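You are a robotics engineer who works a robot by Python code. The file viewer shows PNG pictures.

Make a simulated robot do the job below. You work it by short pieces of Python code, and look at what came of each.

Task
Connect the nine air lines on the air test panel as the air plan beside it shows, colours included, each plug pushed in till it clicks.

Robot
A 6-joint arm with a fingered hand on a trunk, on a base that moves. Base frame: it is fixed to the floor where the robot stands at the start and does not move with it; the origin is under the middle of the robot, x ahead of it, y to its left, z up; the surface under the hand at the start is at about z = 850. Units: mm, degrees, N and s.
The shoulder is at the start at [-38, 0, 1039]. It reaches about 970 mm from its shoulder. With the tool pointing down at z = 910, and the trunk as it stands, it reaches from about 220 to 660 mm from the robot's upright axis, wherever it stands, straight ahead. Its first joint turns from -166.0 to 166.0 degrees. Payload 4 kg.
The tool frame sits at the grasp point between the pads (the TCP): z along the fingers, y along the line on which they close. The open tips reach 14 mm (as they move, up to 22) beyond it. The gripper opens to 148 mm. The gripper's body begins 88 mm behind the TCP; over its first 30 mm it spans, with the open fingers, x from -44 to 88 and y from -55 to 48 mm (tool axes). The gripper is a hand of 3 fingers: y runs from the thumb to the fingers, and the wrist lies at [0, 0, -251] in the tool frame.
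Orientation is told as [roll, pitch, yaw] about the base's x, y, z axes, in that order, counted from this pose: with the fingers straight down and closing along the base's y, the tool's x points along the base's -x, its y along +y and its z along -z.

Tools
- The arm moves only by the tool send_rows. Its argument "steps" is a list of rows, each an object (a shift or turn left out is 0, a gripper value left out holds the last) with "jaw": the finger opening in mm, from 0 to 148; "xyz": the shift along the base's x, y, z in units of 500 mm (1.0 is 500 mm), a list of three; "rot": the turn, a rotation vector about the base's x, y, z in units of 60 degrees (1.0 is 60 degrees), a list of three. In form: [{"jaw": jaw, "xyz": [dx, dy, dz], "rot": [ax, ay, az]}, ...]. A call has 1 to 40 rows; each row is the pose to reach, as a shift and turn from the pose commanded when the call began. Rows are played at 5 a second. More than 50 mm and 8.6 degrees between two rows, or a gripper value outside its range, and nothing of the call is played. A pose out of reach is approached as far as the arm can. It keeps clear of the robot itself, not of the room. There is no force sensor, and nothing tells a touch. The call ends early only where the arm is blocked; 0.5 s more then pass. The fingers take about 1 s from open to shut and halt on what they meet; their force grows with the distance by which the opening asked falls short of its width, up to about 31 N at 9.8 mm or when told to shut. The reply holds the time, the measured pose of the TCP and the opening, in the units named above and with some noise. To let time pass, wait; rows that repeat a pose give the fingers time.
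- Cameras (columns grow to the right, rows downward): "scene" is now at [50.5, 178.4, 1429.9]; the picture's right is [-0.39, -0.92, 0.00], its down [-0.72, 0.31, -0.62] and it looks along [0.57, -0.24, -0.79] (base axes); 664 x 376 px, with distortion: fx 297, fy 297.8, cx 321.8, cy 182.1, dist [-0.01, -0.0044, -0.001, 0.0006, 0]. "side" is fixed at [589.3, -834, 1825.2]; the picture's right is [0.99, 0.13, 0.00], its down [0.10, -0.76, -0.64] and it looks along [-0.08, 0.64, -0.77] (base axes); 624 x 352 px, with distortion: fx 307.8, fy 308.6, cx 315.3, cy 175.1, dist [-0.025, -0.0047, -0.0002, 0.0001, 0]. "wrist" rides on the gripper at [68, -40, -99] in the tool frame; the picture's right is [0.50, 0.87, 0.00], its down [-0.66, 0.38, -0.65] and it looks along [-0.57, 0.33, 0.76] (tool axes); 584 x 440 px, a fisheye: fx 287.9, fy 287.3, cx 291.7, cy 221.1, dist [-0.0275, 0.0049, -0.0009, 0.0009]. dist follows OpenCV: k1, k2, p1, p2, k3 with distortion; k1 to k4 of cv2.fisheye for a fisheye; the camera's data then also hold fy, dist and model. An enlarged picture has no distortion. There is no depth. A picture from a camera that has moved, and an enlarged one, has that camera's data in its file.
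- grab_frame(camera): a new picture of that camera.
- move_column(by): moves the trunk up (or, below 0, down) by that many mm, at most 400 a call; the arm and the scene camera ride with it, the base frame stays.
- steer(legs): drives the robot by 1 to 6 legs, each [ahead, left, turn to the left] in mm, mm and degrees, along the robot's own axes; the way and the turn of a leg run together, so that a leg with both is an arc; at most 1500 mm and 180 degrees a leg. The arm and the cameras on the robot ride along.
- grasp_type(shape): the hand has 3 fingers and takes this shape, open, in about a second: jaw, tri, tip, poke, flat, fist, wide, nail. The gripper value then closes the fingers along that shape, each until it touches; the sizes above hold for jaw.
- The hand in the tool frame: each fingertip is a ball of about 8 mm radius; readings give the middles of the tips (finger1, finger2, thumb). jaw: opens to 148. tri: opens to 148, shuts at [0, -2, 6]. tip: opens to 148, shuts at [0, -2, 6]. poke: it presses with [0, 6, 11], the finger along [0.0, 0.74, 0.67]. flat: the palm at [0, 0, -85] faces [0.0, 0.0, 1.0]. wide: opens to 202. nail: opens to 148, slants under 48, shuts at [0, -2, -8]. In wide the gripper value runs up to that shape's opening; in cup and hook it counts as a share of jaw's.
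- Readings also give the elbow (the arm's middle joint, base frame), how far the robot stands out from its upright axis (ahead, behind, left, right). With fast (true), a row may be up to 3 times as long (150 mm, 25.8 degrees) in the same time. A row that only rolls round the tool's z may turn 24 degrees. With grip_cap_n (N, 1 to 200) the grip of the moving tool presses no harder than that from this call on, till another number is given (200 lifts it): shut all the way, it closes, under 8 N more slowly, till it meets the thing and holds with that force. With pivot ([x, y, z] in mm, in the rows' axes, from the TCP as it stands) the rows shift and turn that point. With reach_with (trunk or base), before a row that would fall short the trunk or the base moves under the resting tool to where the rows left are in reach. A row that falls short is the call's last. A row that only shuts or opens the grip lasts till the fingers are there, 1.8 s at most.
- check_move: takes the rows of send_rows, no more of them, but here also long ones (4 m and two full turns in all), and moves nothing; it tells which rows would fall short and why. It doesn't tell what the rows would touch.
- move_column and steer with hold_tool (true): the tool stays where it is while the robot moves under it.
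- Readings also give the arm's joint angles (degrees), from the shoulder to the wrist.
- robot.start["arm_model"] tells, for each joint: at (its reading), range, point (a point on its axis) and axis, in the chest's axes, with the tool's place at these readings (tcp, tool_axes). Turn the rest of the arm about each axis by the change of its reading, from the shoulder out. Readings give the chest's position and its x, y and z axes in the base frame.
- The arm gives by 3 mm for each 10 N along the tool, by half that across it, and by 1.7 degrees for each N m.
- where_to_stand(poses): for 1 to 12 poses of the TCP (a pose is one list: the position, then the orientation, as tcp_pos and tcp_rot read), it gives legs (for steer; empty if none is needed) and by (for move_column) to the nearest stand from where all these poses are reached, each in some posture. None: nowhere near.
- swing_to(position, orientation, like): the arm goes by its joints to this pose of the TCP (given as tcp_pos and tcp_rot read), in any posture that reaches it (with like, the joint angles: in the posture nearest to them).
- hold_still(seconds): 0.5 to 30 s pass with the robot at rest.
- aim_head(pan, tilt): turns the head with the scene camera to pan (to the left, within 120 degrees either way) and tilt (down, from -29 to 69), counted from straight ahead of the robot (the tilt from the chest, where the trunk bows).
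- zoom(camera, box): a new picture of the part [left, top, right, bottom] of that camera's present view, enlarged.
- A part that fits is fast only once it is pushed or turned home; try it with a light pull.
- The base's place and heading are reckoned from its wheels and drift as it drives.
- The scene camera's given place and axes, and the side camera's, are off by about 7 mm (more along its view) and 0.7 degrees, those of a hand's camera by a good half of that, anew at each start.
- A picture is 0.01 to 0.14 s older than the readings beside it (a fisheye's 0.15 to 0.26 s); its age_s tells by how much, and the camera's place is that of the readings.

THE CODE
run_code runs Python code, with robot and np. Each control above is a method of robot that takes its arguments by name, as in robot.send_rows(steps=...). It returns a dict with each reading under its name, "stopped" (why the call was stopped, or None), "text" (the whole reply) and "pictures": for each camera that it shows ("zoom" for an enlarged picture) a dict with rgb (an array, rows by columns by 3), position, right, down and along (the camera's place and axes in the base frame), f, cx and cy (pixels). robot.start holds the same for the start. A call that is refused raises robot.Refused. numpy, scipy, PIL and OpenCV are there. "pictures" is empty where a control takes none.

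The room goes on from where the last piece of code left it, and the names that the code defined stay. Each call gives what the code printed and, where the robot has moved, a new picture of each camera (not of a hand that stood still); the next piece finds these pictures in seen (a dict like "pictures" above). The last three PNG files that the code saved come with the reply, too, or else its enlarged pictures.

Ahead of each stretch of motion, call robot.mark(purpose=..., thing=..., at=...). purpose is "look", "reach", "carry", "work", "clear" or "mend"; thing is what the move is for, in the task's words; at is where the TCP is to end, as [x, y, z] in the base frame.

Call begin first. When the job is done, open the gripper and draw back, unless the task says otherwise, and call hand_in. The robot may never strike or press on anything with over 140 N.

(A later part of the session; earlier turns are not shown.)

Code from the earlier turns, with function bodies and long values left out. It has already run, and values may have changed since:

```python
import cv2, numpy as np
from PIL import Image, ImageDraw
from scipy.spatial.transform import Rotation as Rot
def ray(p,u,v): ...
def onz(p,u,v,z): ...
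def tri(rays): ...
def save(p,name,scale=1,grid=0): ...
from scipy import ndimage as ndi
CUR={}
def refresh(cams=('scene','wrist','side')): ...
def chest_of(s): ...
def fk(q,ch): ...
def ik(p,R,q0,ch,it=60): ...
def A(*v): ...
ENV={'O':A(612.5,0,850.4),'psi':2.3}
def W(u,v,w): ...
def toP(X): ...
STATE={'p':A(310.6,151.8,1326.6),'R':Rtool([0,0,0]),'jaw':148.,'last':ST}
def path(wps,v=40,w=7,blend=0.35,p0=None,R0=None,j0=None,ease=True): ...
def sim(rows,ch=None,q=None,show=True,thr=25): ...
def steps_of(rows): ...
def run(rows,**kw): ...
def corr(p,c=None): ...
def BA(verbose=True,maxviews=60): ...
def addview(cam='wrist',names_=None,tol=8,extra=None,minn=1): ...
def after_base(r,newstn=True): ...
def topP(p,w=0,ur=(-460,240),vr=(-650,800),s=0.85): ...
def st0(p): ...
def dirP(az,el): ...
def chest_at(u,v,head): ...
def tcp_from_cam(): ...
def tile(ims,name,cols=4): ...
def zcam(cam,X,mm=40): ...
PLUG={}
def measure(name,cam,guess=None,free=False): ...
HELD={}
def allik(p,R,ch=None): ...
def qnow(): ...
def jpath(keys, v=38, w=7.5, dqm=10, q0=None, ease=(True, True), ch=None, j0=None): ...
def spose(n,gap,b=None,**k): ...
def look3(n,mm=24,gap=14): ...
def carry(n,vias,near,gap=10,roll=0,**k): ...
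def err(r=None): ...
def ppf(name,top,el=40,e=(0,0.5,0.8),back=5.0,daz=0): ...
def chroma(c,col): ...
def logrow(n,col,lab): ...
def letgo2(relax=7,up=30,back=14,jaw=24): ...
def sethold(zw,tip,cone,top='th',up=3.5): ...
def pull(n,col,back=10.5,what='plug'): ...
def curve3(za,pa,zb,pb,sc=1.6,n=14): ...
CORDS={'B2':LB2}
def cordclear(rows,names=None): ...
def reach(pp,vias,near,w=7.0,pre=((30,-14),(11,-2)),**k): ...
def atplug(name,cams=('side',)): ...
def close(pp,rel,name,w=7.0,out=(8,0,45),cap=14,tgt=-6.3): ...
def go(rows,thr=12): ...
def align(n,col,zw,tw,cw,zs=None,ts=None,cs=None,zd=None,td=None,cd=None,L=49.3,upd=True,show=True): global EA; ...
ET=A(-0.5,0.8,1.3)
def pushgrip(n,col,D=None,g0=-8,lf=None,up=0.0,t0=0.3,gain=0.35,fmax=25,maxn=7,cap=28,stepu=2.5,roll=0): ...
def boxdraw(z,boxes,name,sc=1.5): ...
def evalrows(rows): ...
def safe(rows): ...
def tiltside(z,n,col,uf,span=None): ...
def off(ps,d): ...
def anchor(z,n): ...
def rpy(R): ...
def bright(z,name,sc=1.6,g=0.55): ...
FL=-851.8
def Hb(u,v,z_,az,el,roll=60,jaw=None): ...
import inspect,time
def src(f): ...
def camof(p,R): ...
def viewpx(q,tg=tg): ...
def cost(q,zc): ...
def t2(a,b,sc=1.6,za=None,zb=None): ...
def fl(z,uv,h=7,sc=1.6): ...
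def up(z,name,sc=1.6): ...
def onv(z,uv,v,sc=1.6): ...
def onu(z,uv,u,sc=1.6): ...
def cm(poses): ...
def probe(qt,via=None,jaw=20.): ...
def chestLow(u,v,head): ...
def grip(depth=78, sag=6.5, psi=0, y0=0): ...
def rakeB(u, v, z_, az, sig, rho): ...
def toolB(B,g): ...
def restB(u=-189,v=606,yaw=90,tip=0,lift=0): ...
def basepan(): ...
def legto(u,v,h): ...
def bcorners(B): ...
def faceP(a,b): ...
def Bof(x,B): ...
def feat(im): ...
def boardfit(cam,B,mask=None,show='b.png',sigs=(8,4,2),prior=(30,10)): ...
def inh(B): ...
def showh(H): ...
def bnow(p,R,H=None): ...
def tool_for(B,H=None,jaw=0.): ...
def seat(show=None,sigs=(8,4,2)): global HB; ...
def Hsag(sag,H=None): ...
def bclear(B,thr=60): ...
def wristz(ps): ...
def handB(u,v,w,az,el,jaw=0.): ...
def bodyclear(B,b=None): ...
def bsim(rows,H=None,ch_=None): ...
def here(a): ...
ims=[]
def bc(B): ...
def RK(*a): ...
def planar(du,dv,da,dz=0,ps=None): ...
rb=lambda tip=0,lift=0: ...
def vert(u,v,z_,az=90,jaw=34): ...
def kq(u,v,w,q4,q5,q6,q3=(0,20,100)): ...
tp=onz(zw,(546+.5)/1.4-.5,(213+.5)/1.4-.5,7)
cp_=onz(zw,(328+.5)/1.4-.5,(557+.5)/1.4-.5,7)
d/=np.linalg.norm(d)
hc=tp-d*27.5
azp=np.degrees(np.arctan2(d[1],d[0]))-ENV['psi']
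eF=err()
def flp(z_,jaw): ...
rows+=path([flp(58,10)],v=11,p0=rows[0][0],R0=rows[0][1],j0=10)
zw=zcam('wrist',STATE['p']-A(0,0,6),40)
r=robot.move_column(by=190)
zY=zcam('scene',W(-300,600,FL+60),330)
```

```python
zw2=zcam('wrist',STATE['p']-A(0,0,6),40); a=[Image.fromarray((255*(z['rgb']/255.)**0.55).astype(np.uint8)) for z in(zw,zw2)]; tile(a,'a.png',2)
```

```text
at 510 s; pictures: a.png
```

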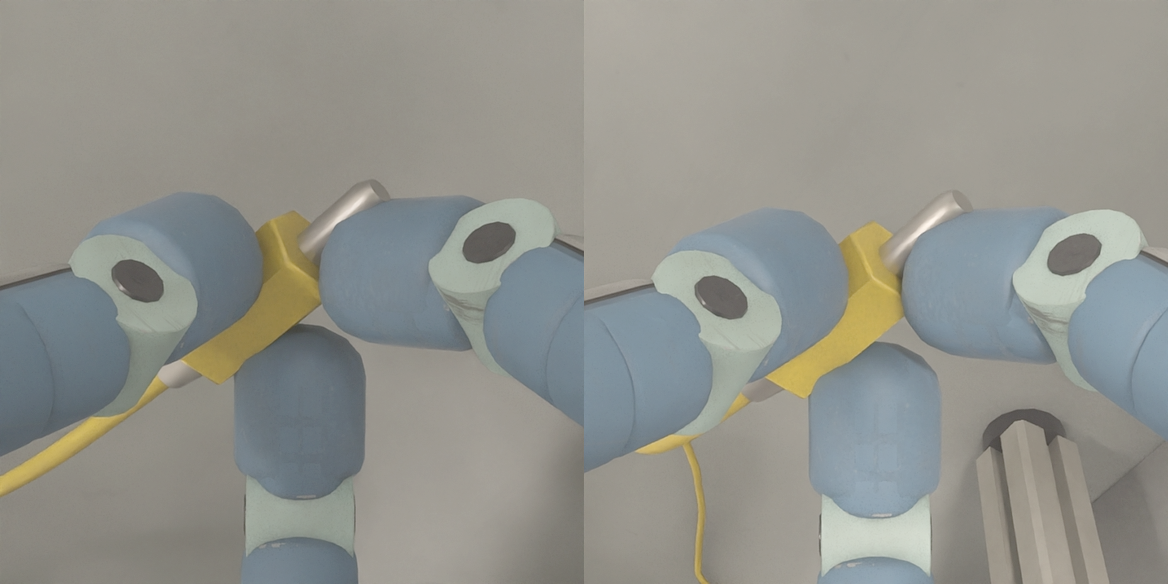

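```python
addview('scene',tol=16); BA(); print(basepan()); ch=chest_of(STATE['last'])
STC=(-700,-100,0); cC=chest_at(*STC)
def handR(u,v,w,az,el,roll,jaw=10.):
    p,R,j=handB(u,v,w,az,el,jaw); return (p,Rot.from_rotvec(R[:,2]*np.radians(roll)).as_matrix()@R,j)
ps=handR(-310,-30,560,9,55,-6); qT,e=ik(ps[0],ps[1],A(-8,-5,50,0,90,0),cC); print(qT.round(),e)
K_=[kq(-560,430,-430,-4,9,-35,(0,80,90)),kq(-560,415,-250,-3,9,-22,(0,50,115)),kq(-548,420,-60,-2,22,-12),kq(-540,440,150,0,52,-8),qT]; print(np.round(K_))
rows,qs=jpath([(k,10.) for k in K_],v=40,w=7,dqm=9); s=sim(rows,thr=70); print([toP(fk(q,ch)[0]).round().tolist() for q in qs[::3]]); print(robot.check_move(steps=steps_of(rows[:40]))['text'][:200])
```

```text
scene rings ['AIR', 'TB', 'P', 'V3A']
cost 45.5 n 206 worst [('TL', 2, 2.8), ('Y4a', 2, 1.8), ('Y1b', 10, 1.5)] wrist [-1.83 -5.09 -8.9  -0.03  0.11  0.04] sta [618.25   9.7    3.09] oz 851.8 rows 73.0 213.3 last e [-0.   -0.01 -0.01  0.    0.   -0.  ]
[-872.6  272.9   25.4]
[-15. -15.  66.  -6.  84.  -2.] 0.0007142698915982042
[[ -1.  77.  91.  -4.   9. -35.]
 [  1.  49. 117.  -3.   9. -22.]
 [  1.  19. 127.  -2.  22. -12.]
 [ -1.  -5. 117.   0.  52.  -8.]
 [-15. -15.  66.  -6.  84.  -2.]]
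32 rows; ik err 0.0 max dq 9 limit margin 12 min|q5| 9 q [-15.2 -15.2  65.7  -5.7  84.3  -2.1] []
[[-563.0, 490.0, -596.0], [-560.0, 444.0, -497.0], [-564.0, 422.0, -383.0], [-564.0, 413.0, -267.0], [-552.0, 419.0, -152.0], [-544.0, 422.0, -36.0], [-537.0, 434.0, 80.0], [-538.0, 448.0, 196.0], [-530.0, 474.0, 310.0], [-532.0, 495.0, 425.0], [-546.0, 505.0, 540.0]]
every row is in reach
fingertips at the last pose, as now bent (base frame): [[42.0, 499.0, 1414.0], [57.0, 483.0, 1414.0], [38.0, 479.0, 1402.0]]
at 510 s; pictures: scene, wrist, side, 1908_zoom.png, 1909_zoom.png, 1910_zoom.png
```

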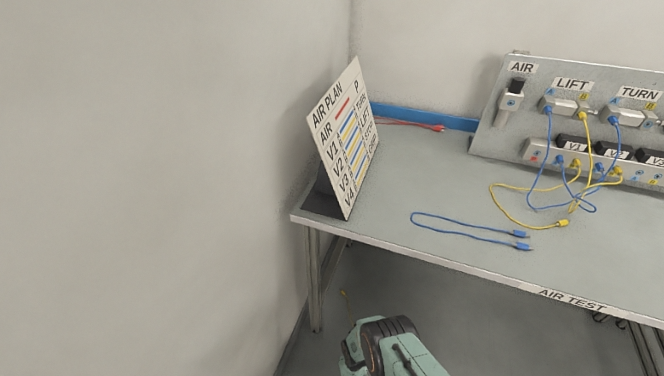

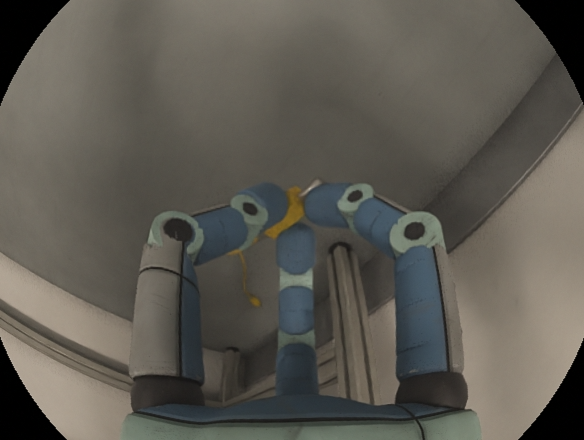

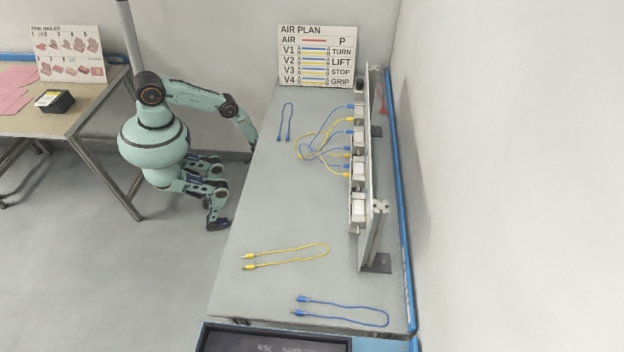

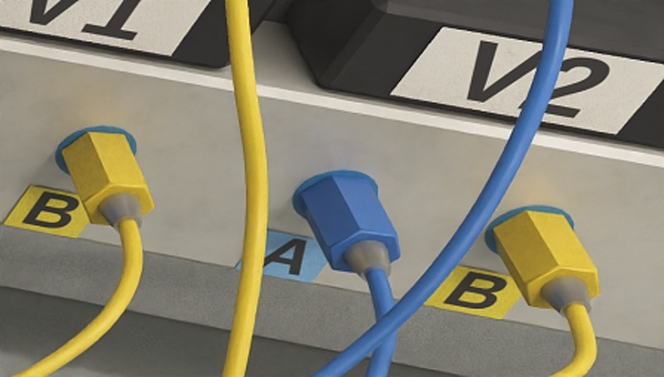

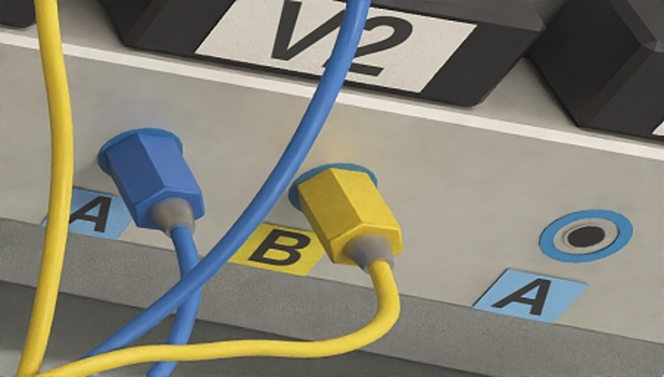

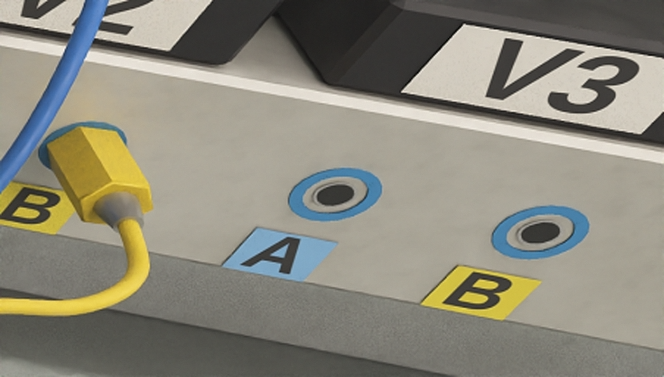

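```python
robot.mark(purpose='mend',thing='fallen yellow air line',at=rows[-1][0].tolist()); safe(rows)
r=run(rows); print(r['fingertips'],r['joint angles']); time.sleep(1.0); refresh()
zs=zcam('side',STATE['p']-A(0,0,300),420); save(zs,'a.png',1.6)
```

```text
t 517.2 stopped None tcp [42.5, 485.8, 1411.2] [34.7, -3.5, -47.5] err [0.2 1.4 0.1] [-0.2  0.1 -0.1] open 19.5
[[11.1, 5.7, 3.1], [-11.7, 6.6, 4.6], [-0.8, -12.8, 4.0]] [-15.5, -14.8, 0.0, 65.2, -6.0, 84.6, -1.9]
at 518 s; pictures: scene, wrist, side, a.png
```

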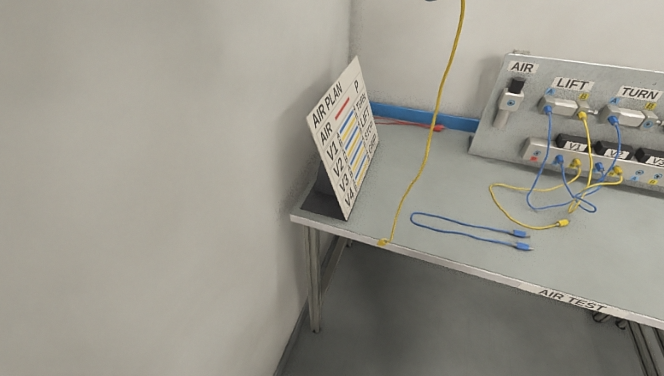

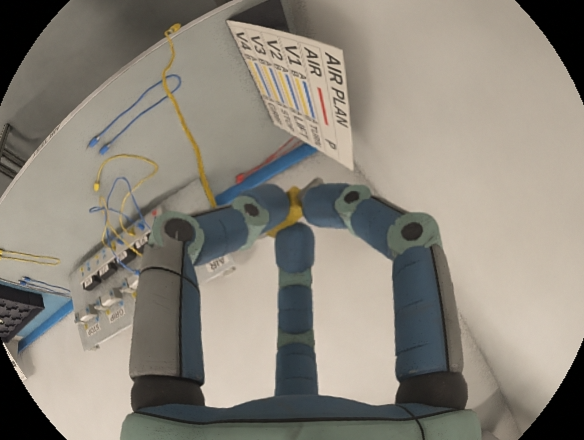

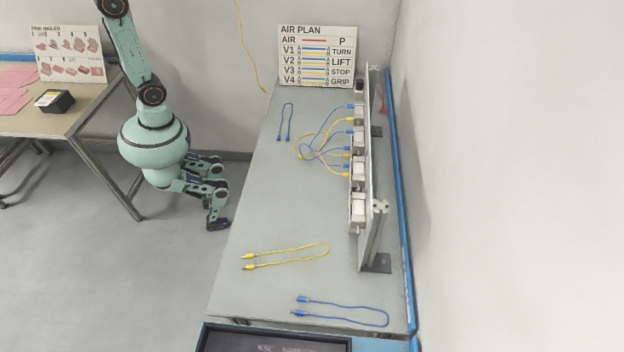

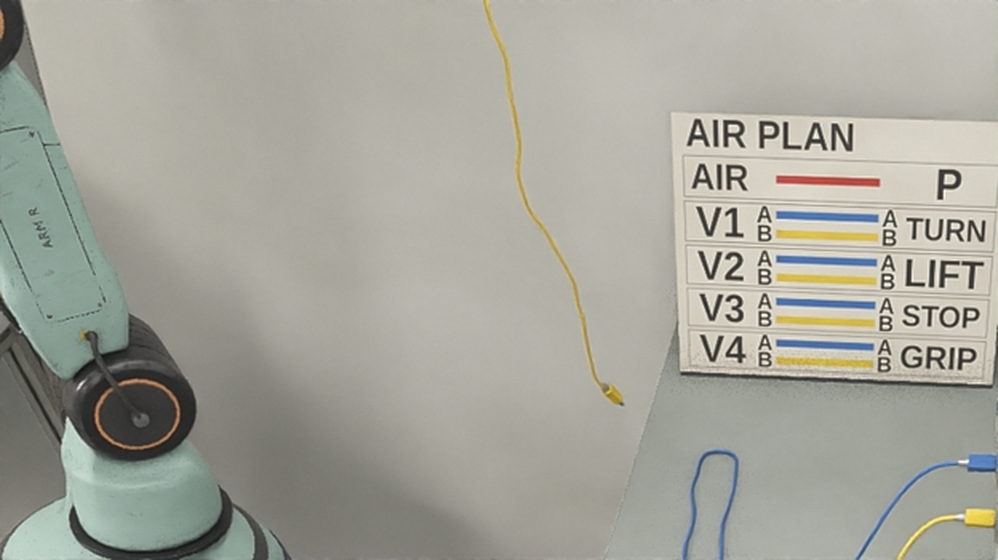

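```python
cs_=corr(CUR['scene'],'scene'); cd_=st0(corr(CUR['side'],'side')); cw=corr(CUR['wrist'],'wrist')
X,e=tri([ray(cs_,382,243),ray(zs,612/1.6,394/1.6),ray(cw,172,31)])[:2]; print(toP(X),e,toP(STATE['p']))
X,e=tri([ray(cs_,382,243),ray(zs,612/1.6,394/1.6)])[:2]; print(toP(X),e)
```

```text
[-454.6  495.8   37.5] [5.3, 1.0, 5.6] [-549.6  505.   559.3]
[-456.4  500.3   35. ] [0.7, 0.7]
at 518 s; pictures: none, as the robot has not moved
```

```python
def yplug(cam,uv,r_=14):
    im=cam['rgb'].astype(float); m=(im[...,0]-im[...,2]>45)&(im[...,1]-im[...,2]>35); m=ndi.binary_erosion(m,iterations=1); yy,xx=np.nonzero(m); k=np.hypot(xx-uv[0],yy-uv[1])<r_*4
    return (xx[k].mean(),yy[k].mean()) if k.any() else None
for i in range(7):
    refresh(('scene','side')); cs_=corr(CUR['scene'],'scene'); cd_=st0(corr(CUR['side'],'side')); a=yplug(cs_,(382,243),9); print(a, end=' '); time.sleep(0.22)
    ims=(ims if i else [])+[Image.fromarray(cd_['rgb']).crop((215,0,295,120)).resize((160,240),Image.LANCZOS)]
tile(ims,'a.png',7)
```

```text
(np.float64(397.7368421052632), np.float64(247.94736842105263)) (np.float64(397.5810810810811), np.float64(248.71621621621622)) (np.float64(398.38709677419354), np.float64(249.08602150537635)) (np.float64(398.4782608695652), np.float64(250.16304347826087)) (np.float64(398.81052631578945), np.float64(250.70526315789473)) (np.float64(399.2087912087912), np.float64(250.15384615384616)) (np.float64(399.1304347826087), np.float64(250.2391304347826))
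at 522 s; pictures: a.png
```

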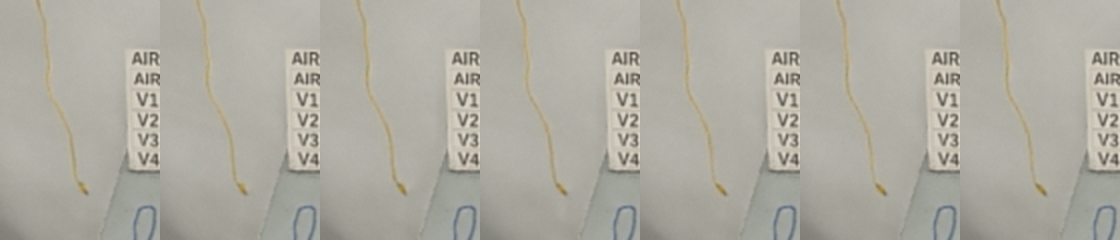

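```python
X,e=tri([ray(cs_,399,250),ray(cd_,255.3,94.3)])[:2]; print(toP(X),e,toP(STATE['p']))
za=zcam('side',X+A(0,0,200),330); zb=zcam('scene',X+A(0,0,200),260); save(za,'a.png',1.6); save(zb,'b.png',1.6)
```

```text
[-480.8  455.3   47.1] [8.4, 8.4] [-549.6  505.   559.3]
at 522 s; pictures: a.png, b.png
```

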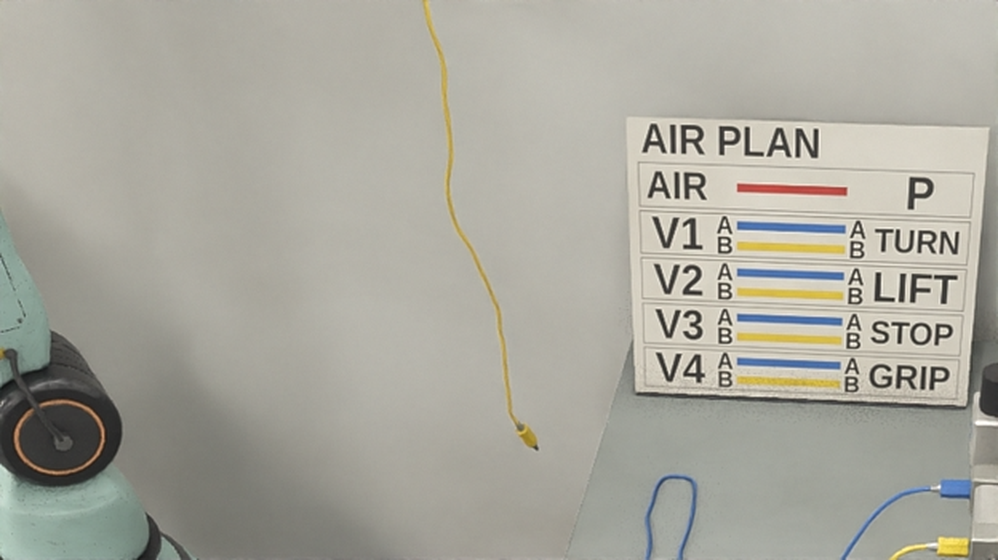

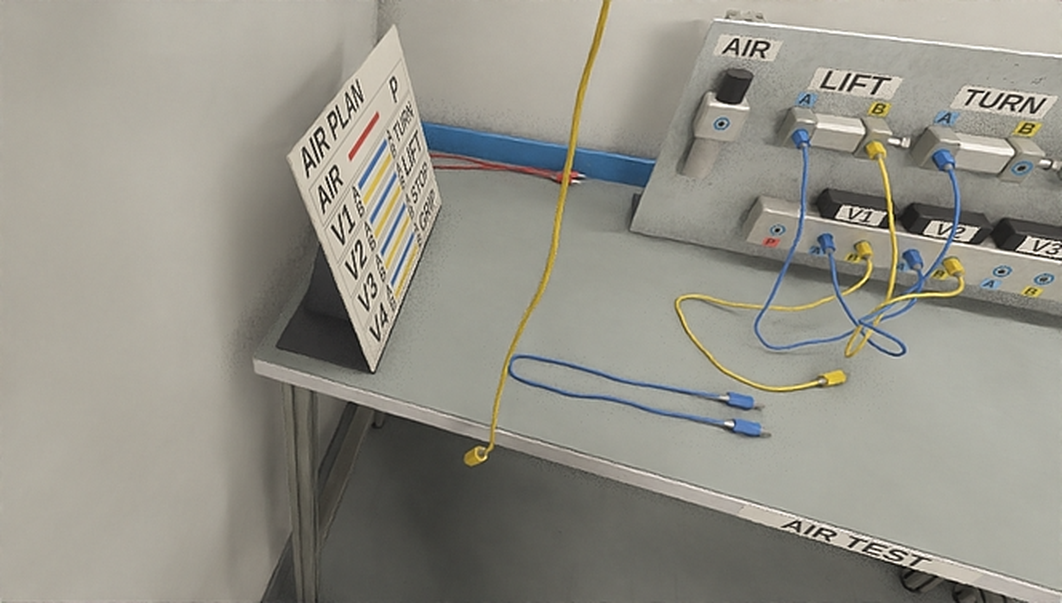

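```python
rows=path([(STATE['p']+A(0,0,52),STATE['R'],10.)],v=22); sim(rows); safe(rows)
robot.mark(purpose='mend',thing='fallen yellow air line',at=W(-340,-30,610).tolist())
run(rows); STC=(-728,-105,0); lg=legto(*STC); print(lg)
r=robot.steer(legs=[lg]); after_base(r); print(basepan(),r['fingertips']); time.sleep(1.5)
refresh(); addview('scene',tol=18); BA(); print(basepan(),toP(STATE['p']))
za=zcam('side',STATE['p']-A(0,0,430),330); save(za,'a.png',1.6)
```

```text
4 rows; ik err 0.0 max dq 7 limit margin 18 min|q5| 86 q [-16.1  -7.6  45.8  -6.3  96.7  -2.8] []
t 523.4 stopped None tcp [43.1, 486.8, 1463.9] [34.7, -3.5, -47.5] err [0.8 2.4 0.8] [-0.2  0.1 -0.1] open 20.1
[58.306463110853514, -403.83223796368486, -25.411436250927004]
{'t': 527.8, 'stopped': None, 'tcp_pos': [285.6, -39.5, 1463.7], 'tcp_rot': [34.7, -3.5, -72.4], 'robot x, y, heading': [-100.8, -135.6, 3.7], 'chest position': [-167.1, -140.4, 1043.6], 'chest axes': [[0.9812, 0.063, -0.1826], [-0.0641, 0.9979, 0.0002], [0.1822, 0.0115, 0.9832]], 'trunk travel left (down, up)': [-189.0, 127.0], 'stands out': [419.0, 311.0, 341.0, 260.0]}
[-725.8 -106.4    0.6] [[9.5, 5.9, 3.2], [-10.7, 6.0, 4.0], [-0.2, -12.9, 2.9]]
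scene rings ['AIR', 'TB', 'GA', 'P', 'GB', 'SA', 'SB', 'V3A', 'V3B', 'V4A', 'V4B']
cost 45.6 n 217 worst [('TL', 2, 2.8), ('Y4a', 2, 1.8), ('Y1b', 10, 1.5)] wrist [-1.83 -5.07 -8.88 -0.03  0.1   0.04] sta [615.44  15.75   3.64] oz 851.8 rows 73.0 213.3 last e [ 0.   -0.   -0.    0.    0.01 -0.01]
[-724.4 -105.5    0.1] [-332.7  -34.2  611.9]
at 532 s; pictures: scene, wrist, side, a.png
```

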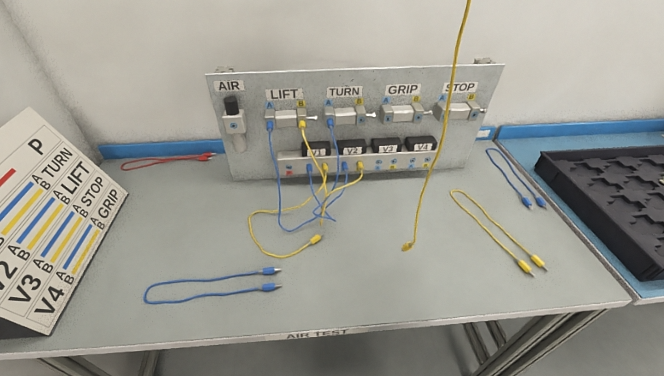

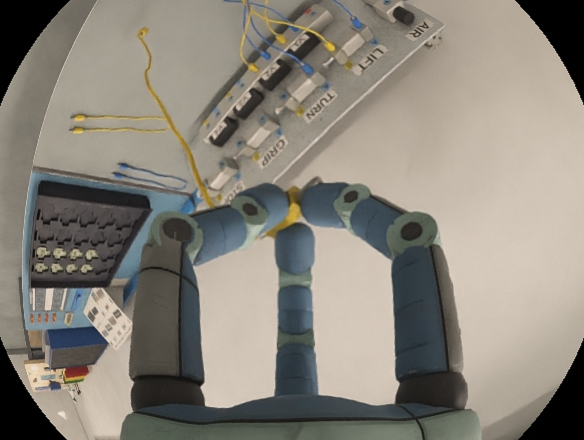

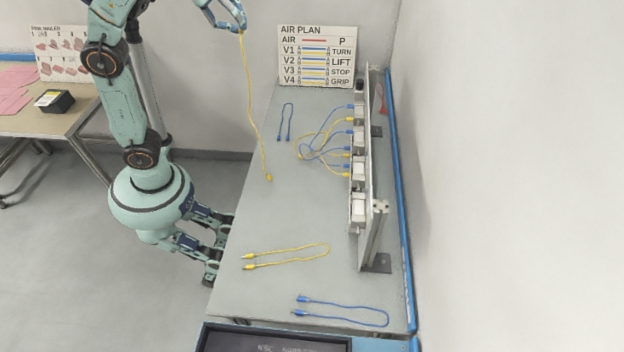

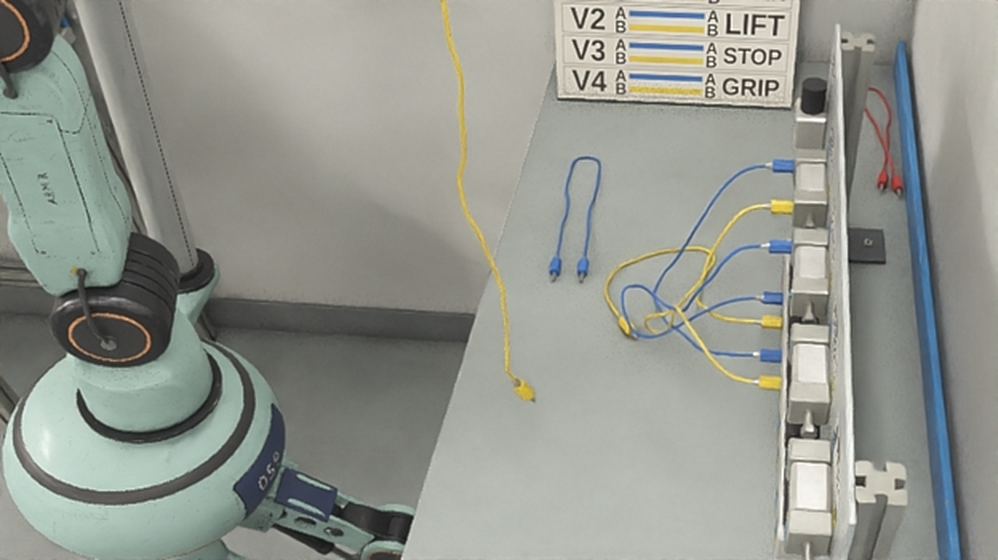

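```python
ch=chest_of(STATE['last']); q=qnow(); K_=[]
for a in[(-338,-42,555,9,57,-6),(-338,-130,455,4,66,-6),(-340,-232,325,2,78,-6),(-350,-215,200,6,86,-4),(-352,-140,75,11,90,0),(-352,-112,17,13,90,0)]:
    ps=handR(*a); q,e=ik(ps[0],ps[1],q,ch); K_.append(q); print(q.round(),round(e,1))
rows,qs=jpath([(k,10.) for k in K_],v=30,w=6,dqm=8); s=sim(rows,thr=30); t=robot.check_move(steps=steps_of(rows[:40]))['text']; print(t[:200])
if t.startswith('every row'):
    robot.mark(purpose='mend',thing='fallen yellow air line',at=rows[-1][0].tolist()); r=run(rows); print(r['fingertips']); refresh()
    save(topP(corr(CUR['scene'],'scene'),ur=(-440,40),vr=(-480,260),s=1.4) if False else zcam('scene',W(-320,-200,0),190),'a.png',1.6); zw=zcam('wrist',STATE['p']-A(0,0,8),40); bright(zw,'b.png',1)
```

```text
[-14. -15.  65.  -4.  87.  -3.] 0.0
[  8. -17.  82.   6.  81. -17.] 0.0
[ 24.  -9.  94.  10.  75. -32.] 0.0
[ 18.  -4. 108.   5.  63. -30.] 0.0
[  5.   5. 119.   1.  46. -17.] 0.0
[  1.  11. 122.   0.  37. -14.] 0.0
26 rows; ik err 0.0 max dq 8 limit margin 20 min|q5| 37 q [  0.9  10.8 121.8   0.3  36.9 -14. ] [(3, 'tip-table', 25), (19, 'finger-table', 25)]
every row is in reach
fingertips at the last pose, as now bent (base frame): [[273.0, -106.0, 866.0], [279.0, -127.0, 865.0], [258.0, -122.0, 866.0]]
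t 539.5 stopped None tcp [270.8, -118.6, 869.6] [0.3, 0.2, -73.6] err [-0.5 -0.2  0.8] [ 0.3 -0.2 -0.2] open 19.6
[[9.5, 5.2, 3.8], [-10.7, 6.0, 4.0], [-0.3, -13.8, 3.7]]
at 540 s; pictures: scene, wrist, side, a.png, b.png
```

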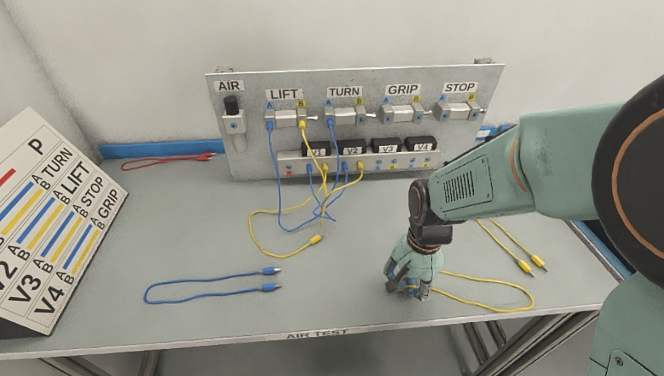

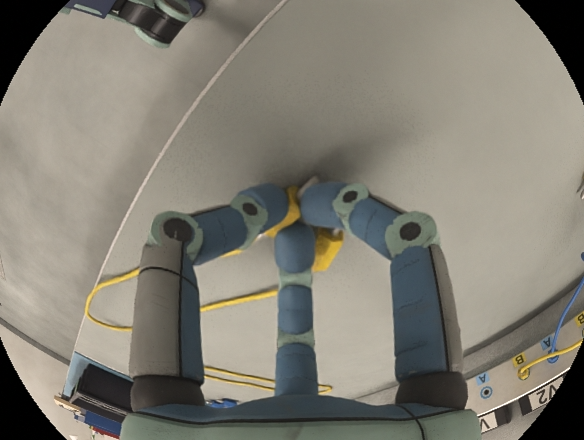

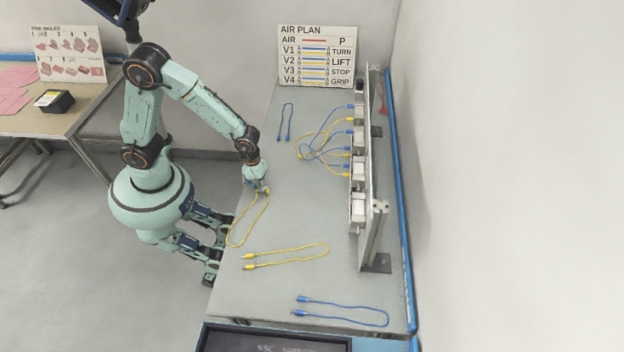

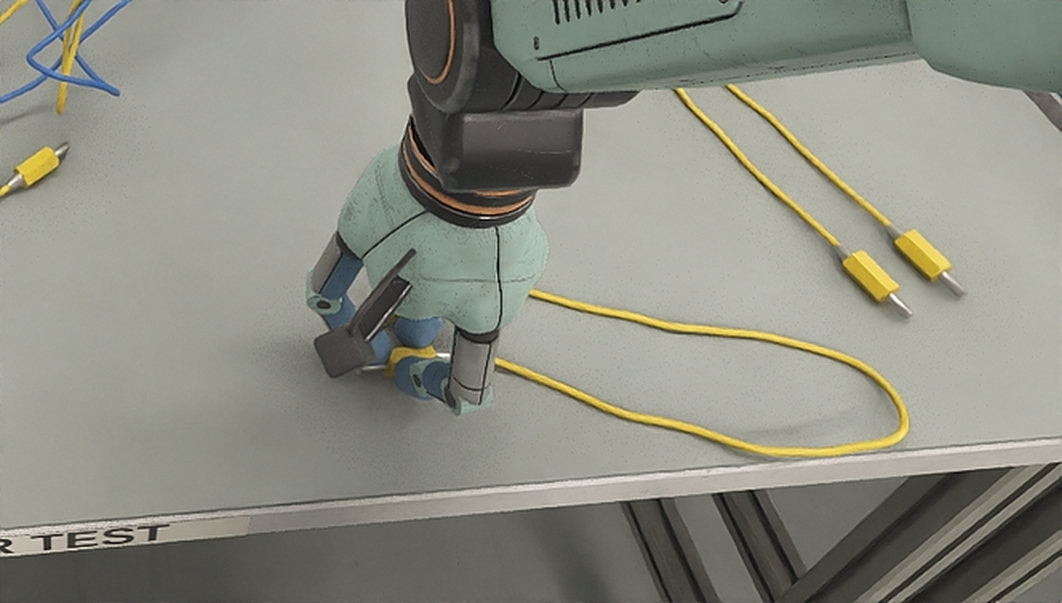

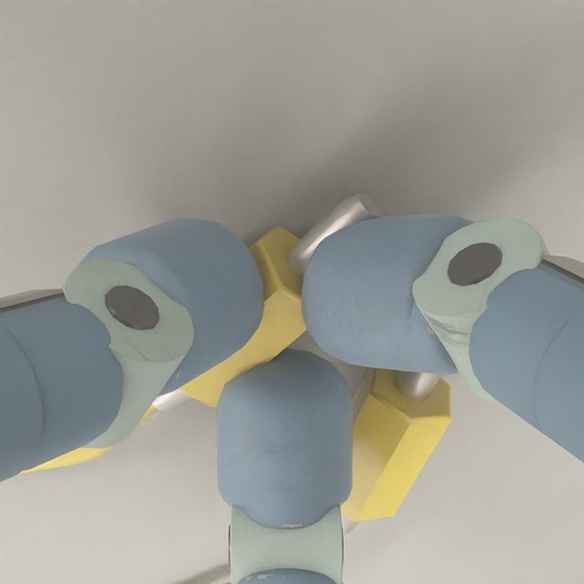

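```python
p1=handR(-352,-80,21,13,90,0); p2=handR(-348,-42,16.5,13,90,0)
rows=path([p1,p2],v=14); rows+=[(p2[0],p2[1],20.),(p2[0],p2[1],30.),(p2[0]+A(0,0,2),p2[1],40.)]; sim(rows,thr=0); safe(rows)
robot.mark(purpose='mend',thing='fallen yellow air line',at=p2[0].tolist()); run(rows)
ps=handR(-345,-120,110,35,75,0,34); rows=path([(p2[0]+A(0,0,35),p2[1],40.,16),ps],v=26,w=6); sim(rows,thr=0); safe(rows)
robot.mark(purpose='clear',thing='yellow air line',at=ps[0].tolist()); run(rows); time.sleep(0.3); refresh()
topP(st0(corr(CUR['side'],'side')),ur=(-460,60),vr=(-650,300),s=1.0).save('a.png'); print(STATE['last']['joint angles'])
```

```text
10 rows; ik err 0.0 max dq 2 limit margin 25 min|q5| 37 q [ -9.3  11.8 120.   -2.7  37.9  -1.7] []
t 542.4 stopped None tcp [270.4, -48.3, 870.1] [0.5, 0.1, -73.6] err [-0.4 -0.  -0.2] [ 0.2 -0.5 -0.2] open 39.4
8 rows; ik err 0.0 max dq 13 limit margin 22 min|q5| 38 q [  8.9  -3.4 124.6  19.2  38.9 -57.5] []
t 544.5 stopped None tcp [279.2, -125.8, 963.2] [15.4, 0.0, -51.4] err [0.4 0.1 1.4] [ 0.2 -0.3 -0. ] open 34.2
[9.0, -3.3, 0.0, 124.4, 19.5, 38.9, -57.9]
at 544 s; pictures: scene, wrist, side, a.png
```

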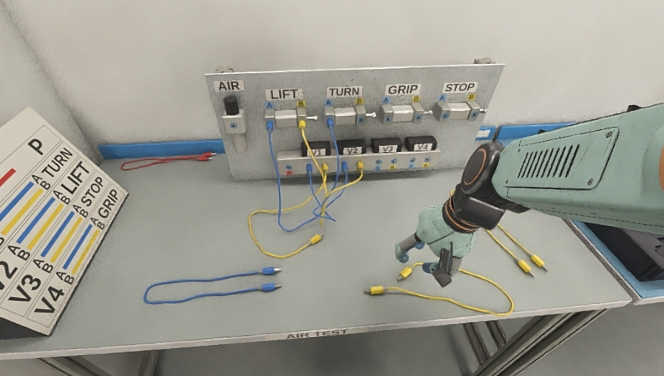

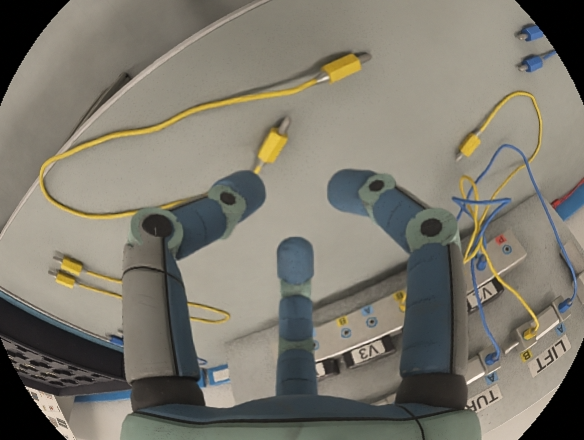

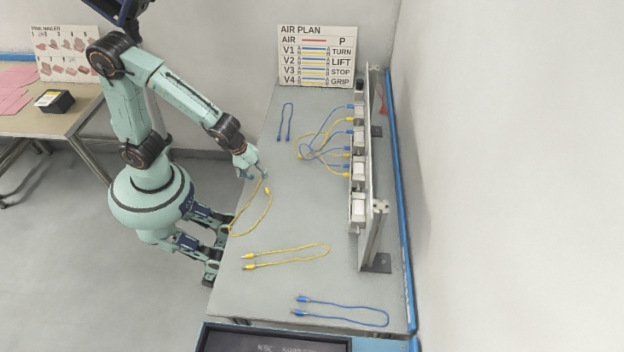

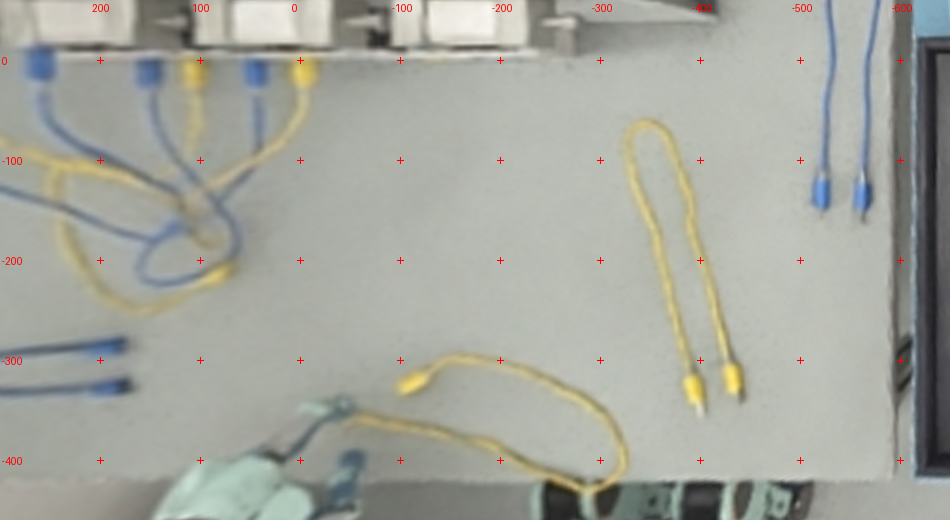

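```python
PLUG['Y4a']=(-322,-113,122); PLUG['Y4b']=(-347,-42,88)
ims=[measure('Y4a','scene'),measure('Y4a','wrist'),measure('Y4b','scene'),measure('Y4b','wrist')]; tile(ims,'m.png',4)
ch=chest_of(STATE['last']); pp=ppf('Y4a','th',42,back=8.5); print([q.round() for q in allik(*pp(7)[:2])]); print(HELD); print([q.round() for q in allik(*spose('V4B',10)[:2])]); print(CORDS.keys(),ET,EA)
```

```text
Y4a scene [-316.8 -122.2  126.4] fit 0.54
Y4a wrist [-316.1 -124.9  129.5] fit 0.57
Y4b scene [-352.   -49.7   92.3] fit 0.76
Y4b wrist [-352.3  -50.9   91.8] fit 0.84
[array([  17.,   40.,   83., -153.,  -90., -158.]), array([17., 41., 83., 27., 90., 22.])]
{'tip': array([ -3.2, -22.7,  32.7]), 'ax': array([-0.1, -0.7,  0.7]), 'top': 'th'}
[array([  15.,   29.,   89., -139.,  -11.,  -50.]), array([ 15.,  29.,  89.,  41.,  11., 130.])]
dict_keys(['B2', 'B3', 'Y2']) [-0.5  0.8  1.3] [1.3 0.3 1.2]
at 544 s; pictures: m.png
```

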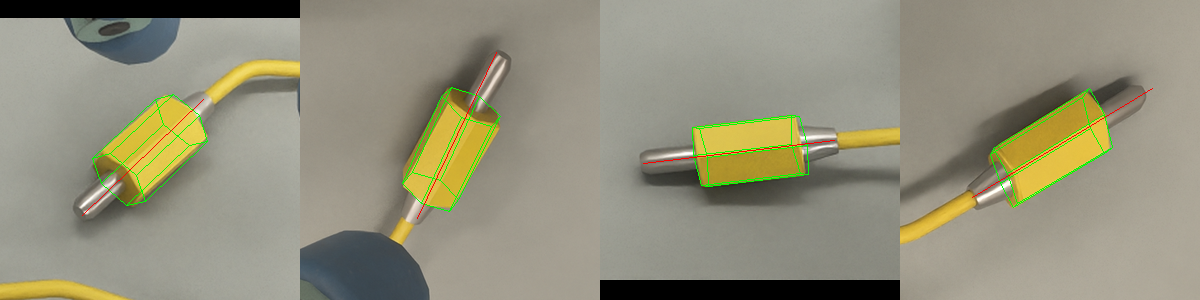

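```python
X=W(-316,-123,7); Z3=[zcam(c,X,36) for c in('scene','wrist','side')]
def show3(Z3,name='a.png'):
    ims=[]
    for z in Z3:
        im=Image.new('RGB',(664,584)); im.paste(Image.fromarray(z['rgb']),(0,0)); ims.append(im)
    tile(ims,name,3)
save(Z3[0],'a.png'); save(Z3[1],'b.png'); save(Z3[2],'c.png')
```

```text
at 544 s; pictures: a.png, b.png, c.png
```

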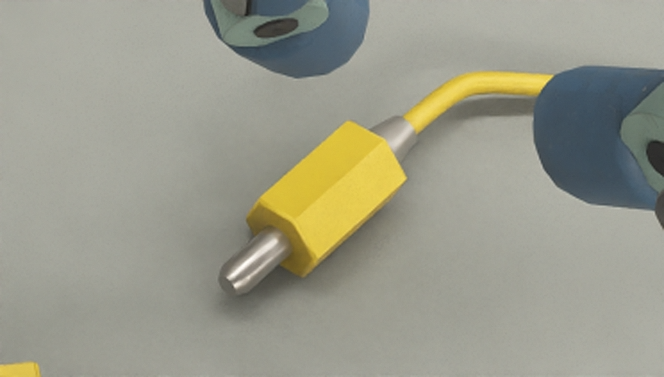

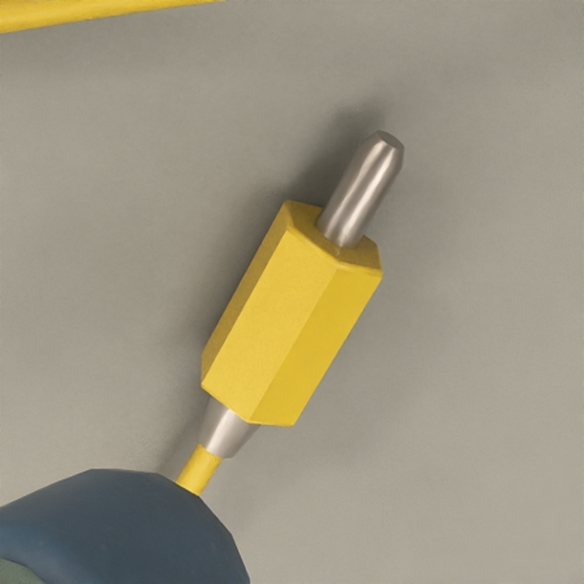

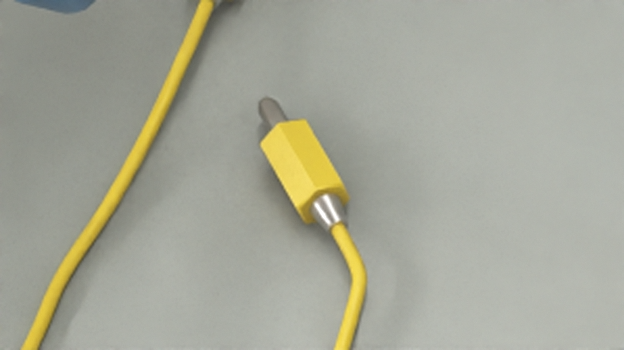

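```python
def tri3(Z3,uvs):
    X,e=tri([ray(z,*uv) for z,uv in zip(Z3,uvs) if uv is not None])[:2]; return toP(X),np.round(e,1)
T_,e1=tri3(Z3,[(227,286),(390,139),(267,102)]); C_,e2=tri3(Z3,[(409,128),(213,447),(336,226)]); d=T_-C_; print(T_,e1,C_,e2,np.linalg.norm(d),np.degrees(np.arctan2(d[1],d[0])),np.degrees(np.arcsin(d[2]/np.linalg.norm(d))),T_-d/np.linalg.norm(d)*27.3)
```

```text
[-331.6 -100.9    6.6] [1.  1.7 1.2] [-304.6 -141.7    8.6] [1.1 1.5 0.9] 48.97090656162634 123.53504708068037 -2.3184431005543504 [-316.5 -123.7    7.7]
at 544 s; pictures: none, as the robot has not moved
```

```python
PLUG['Y4a']=(-316.5,-123.7,124.0); pp=ppf('Y4a','th',42,back=8.5)
rows=reach(pp,[],(27,90,22),pre=((34,-22),(12,-4))); safe(rows)
robot.mark(purpose='reach',thing='yellow air line, first plug (for V4 B)',at=rows[-1][0].tolist())
run(rows,grip_cap_n=8); time.sleep(0.3); rel=atplug('Y4a')
```

```text
20 rows; ik err 0.0 max dq 6 limit margin 21 min|q5| 41 q [18.1 39.1 85.7 29.8 87.8 24.1] [(-2, 'tip-table', 19), (3, 'finger-table', 19)]
every row is in reach
cords {'B2': (160, 'cam', 19), 'B3': (168, 'cam', 19), 'Y2': (164, 'finger', 5)}
[[  9.  -2. 123.  19.  41. -55.]
 [ 16.  17. 103.  24.  68. -13.]
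 [ 20.  38.  81.  29.  94.  26.]]
t 549.0 stopped None tcp [310.9, -133.0, 869.9] [-47.6, 0.1, -142.3] err [ 0.  -0.3 -0.3] [-0.3 -0.3  0.1] open 28.4
Y4a wrist [-315.1 -124.8  120.5] fit 0.54
tips mid [-9.1  0.5  6.9] wrist fit [-1.7 -0.6] -> tips rel. plug [-7.4  1. ] daz -3.5
at 549 s; pictures: scene, wrist, side, m.png
```

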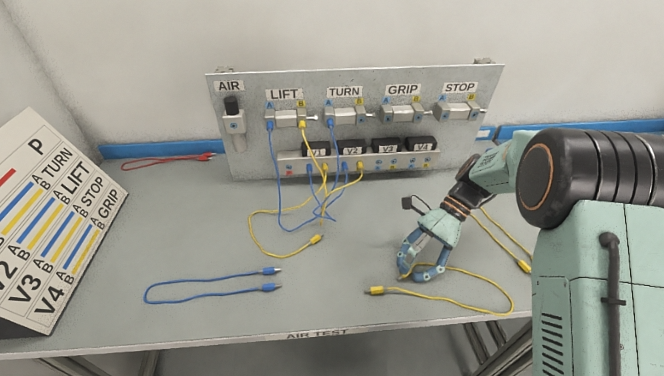

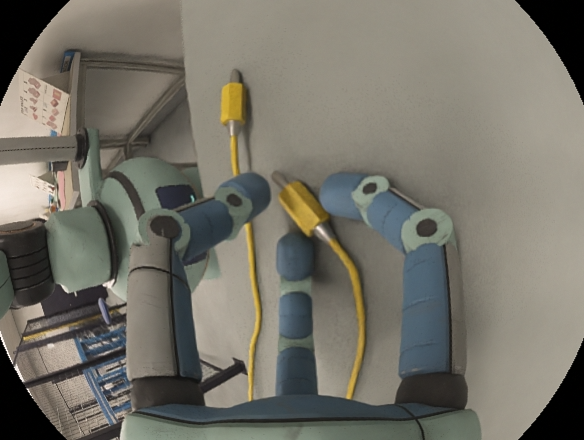

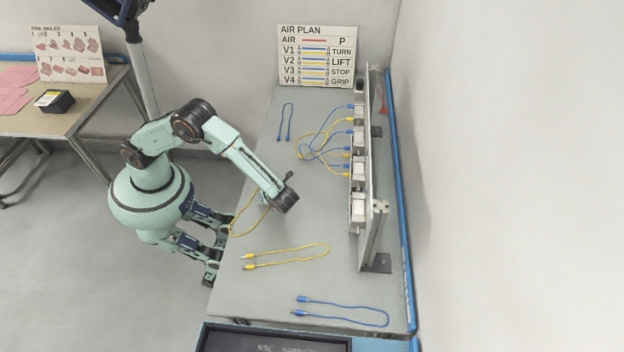

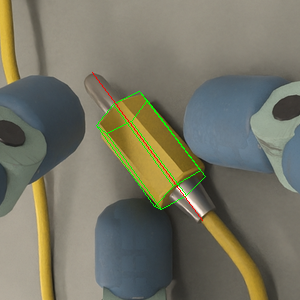

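```python
robot.mark(purpose='carry',thing='yellow air line, first plug to V4 B',at=spose('V4B',10)[0].tolist())
zw=close(pp,A(-8.0,0.8),'Y4a',w=6.3,out=(-10,-18,45),tgt=-6); time.sleep(0.3); refresh(('wrist',)); Tn,Rn=tcp_from_cam(); zw=zcam('wrist',Tn+Rn@A(0,-5,16),38); save(zw,'a.png')
```

```text
t 550.3 stopped None tcp [311.0, -132.0, 867.4] [-47.6, 0.1, -142.4] err [-0.5  0.5  0.3] [-0.3 -0.3 -0. ] open 20.2
[[13.0, 5.9, 3.7], [-12.8, 5.3, 3.5], [-0.1, -11.4, 2.8]]
t 551.8 stopped None tcp [332.0, -128.9, 912.5] [-47.4, 0.1, -142.4] err [0.1 0.5 0.4] [-0.4 -0.4 -0. ] open 19.7
[[11.4, 4.2, 3.1], [-12.0, 4.0, 2.8], [-0.7, -7.5, 0.6]]
at 552 s; pictures: scene, wrist, side, a.png
```

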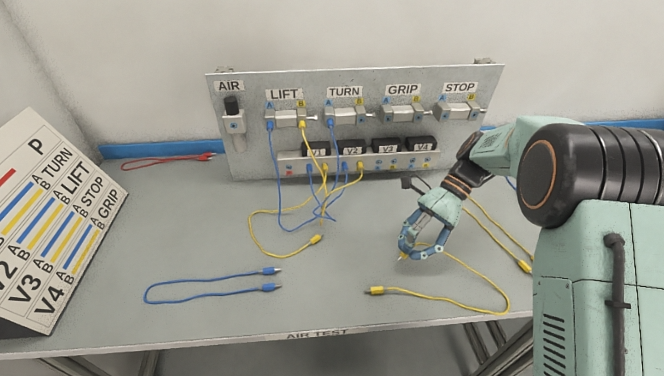

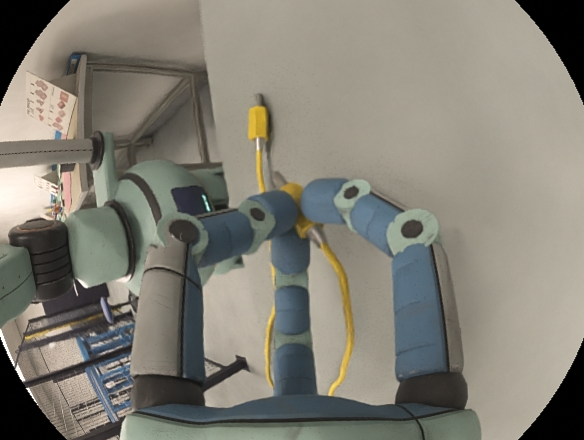

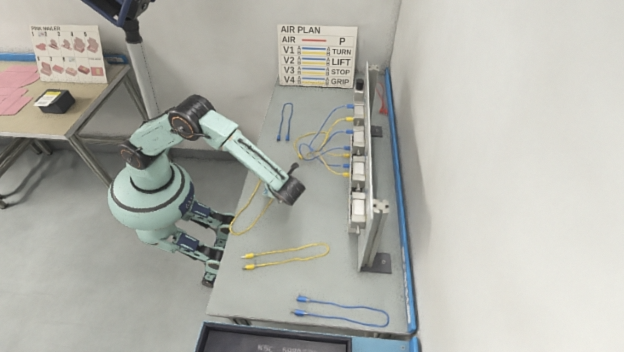

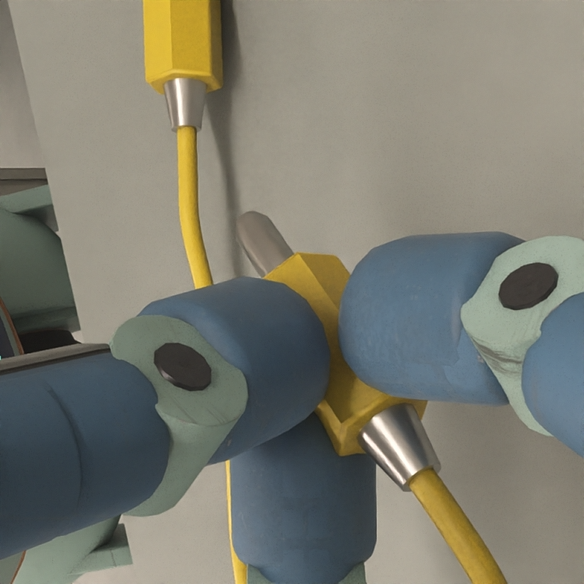

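```python
sethold(zw,(247,216),(421,476)); BIAS=A(0,0.5,1)
print([q.round() for q in allik(*spose('V4B',10)[:2])])
rows=carry('V4B',[(-230,-185,95)],(41,11,130))
```

```text
tip [ -0.7 -12.7  33.6] cone [ 0.3 13.8 -9.1] pitch above tool z 31.8 yaw -1.2
{'tip': array([ -0.7, -14.4,  32.5]), 'ax': array([-0. , -0.6,  0.8]), 'top': 'th'}
[array([  18.,   30.,   96.,  -54.,  -18., -135.]), array([ 18.,  30.,  96., 126.,  18.,  45.])]
21 rows; ik err 0.0 max dq 7 limit margin 23 min|q5| 18 q [ 17.6  30.   96.4 126.2  17.9  44.9] [(24, 'tip-manif', 20)]
every row is in reach
[[ 19.  37.  81.  32.  92.  28.]
 [ 31.  23. 107.  76.  60.  34.]
 [ 19.  26. 103. 130.  20.  40.]]
[-306. -102.   52.] [-283. -114.   64.] [-258. -129.   76.] [-230. -145.   84.] [-200. -164.   86.] [-168. -186.   87.] [-133. -210.   87.] [ -97. -235.   85.] [ -59. -259.   81.] [ -26. -270.   74.] [ -10. -270.   72.]
at 552 s; pictures: scene, wrist, side
```

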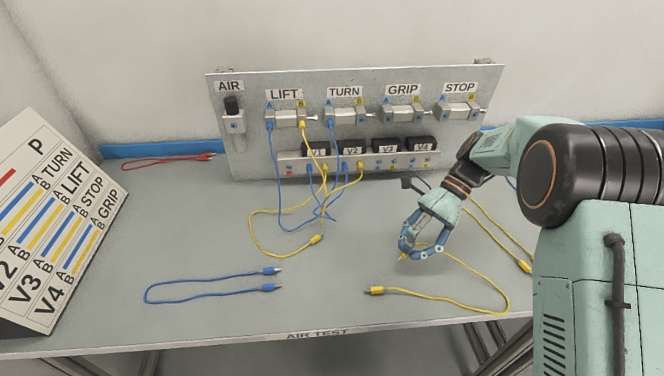

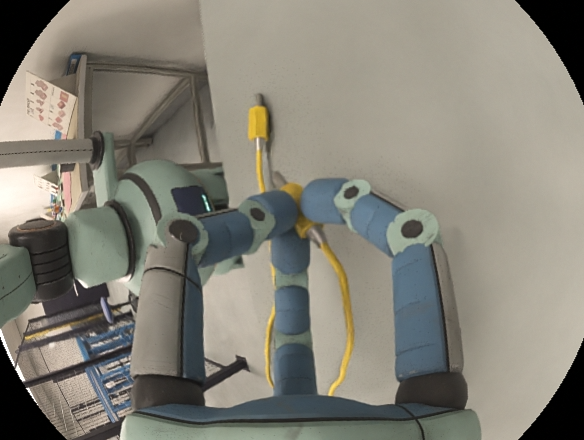

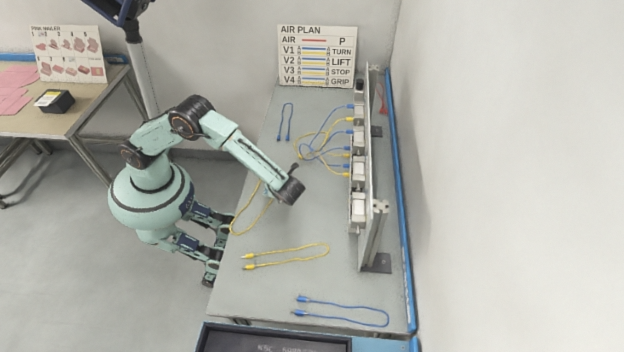

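```python
go(rows); time.sleep(0.4); zw,zs,zd=look3('V4B'); save(zw,'a.png'); save(zs,'b.png'); save(zd,'c.png')
```

```text
t 556.4 stopped None tcp [587.5, -256.7, 931.8] [-54.5, 0.9, 92.4] err [-0.4 -0.3  1. ] [-0.   0.2 -0. ] open 9.1
at 556 s; pictures: scene, wrist, side, a.png, b.png, c.png
```

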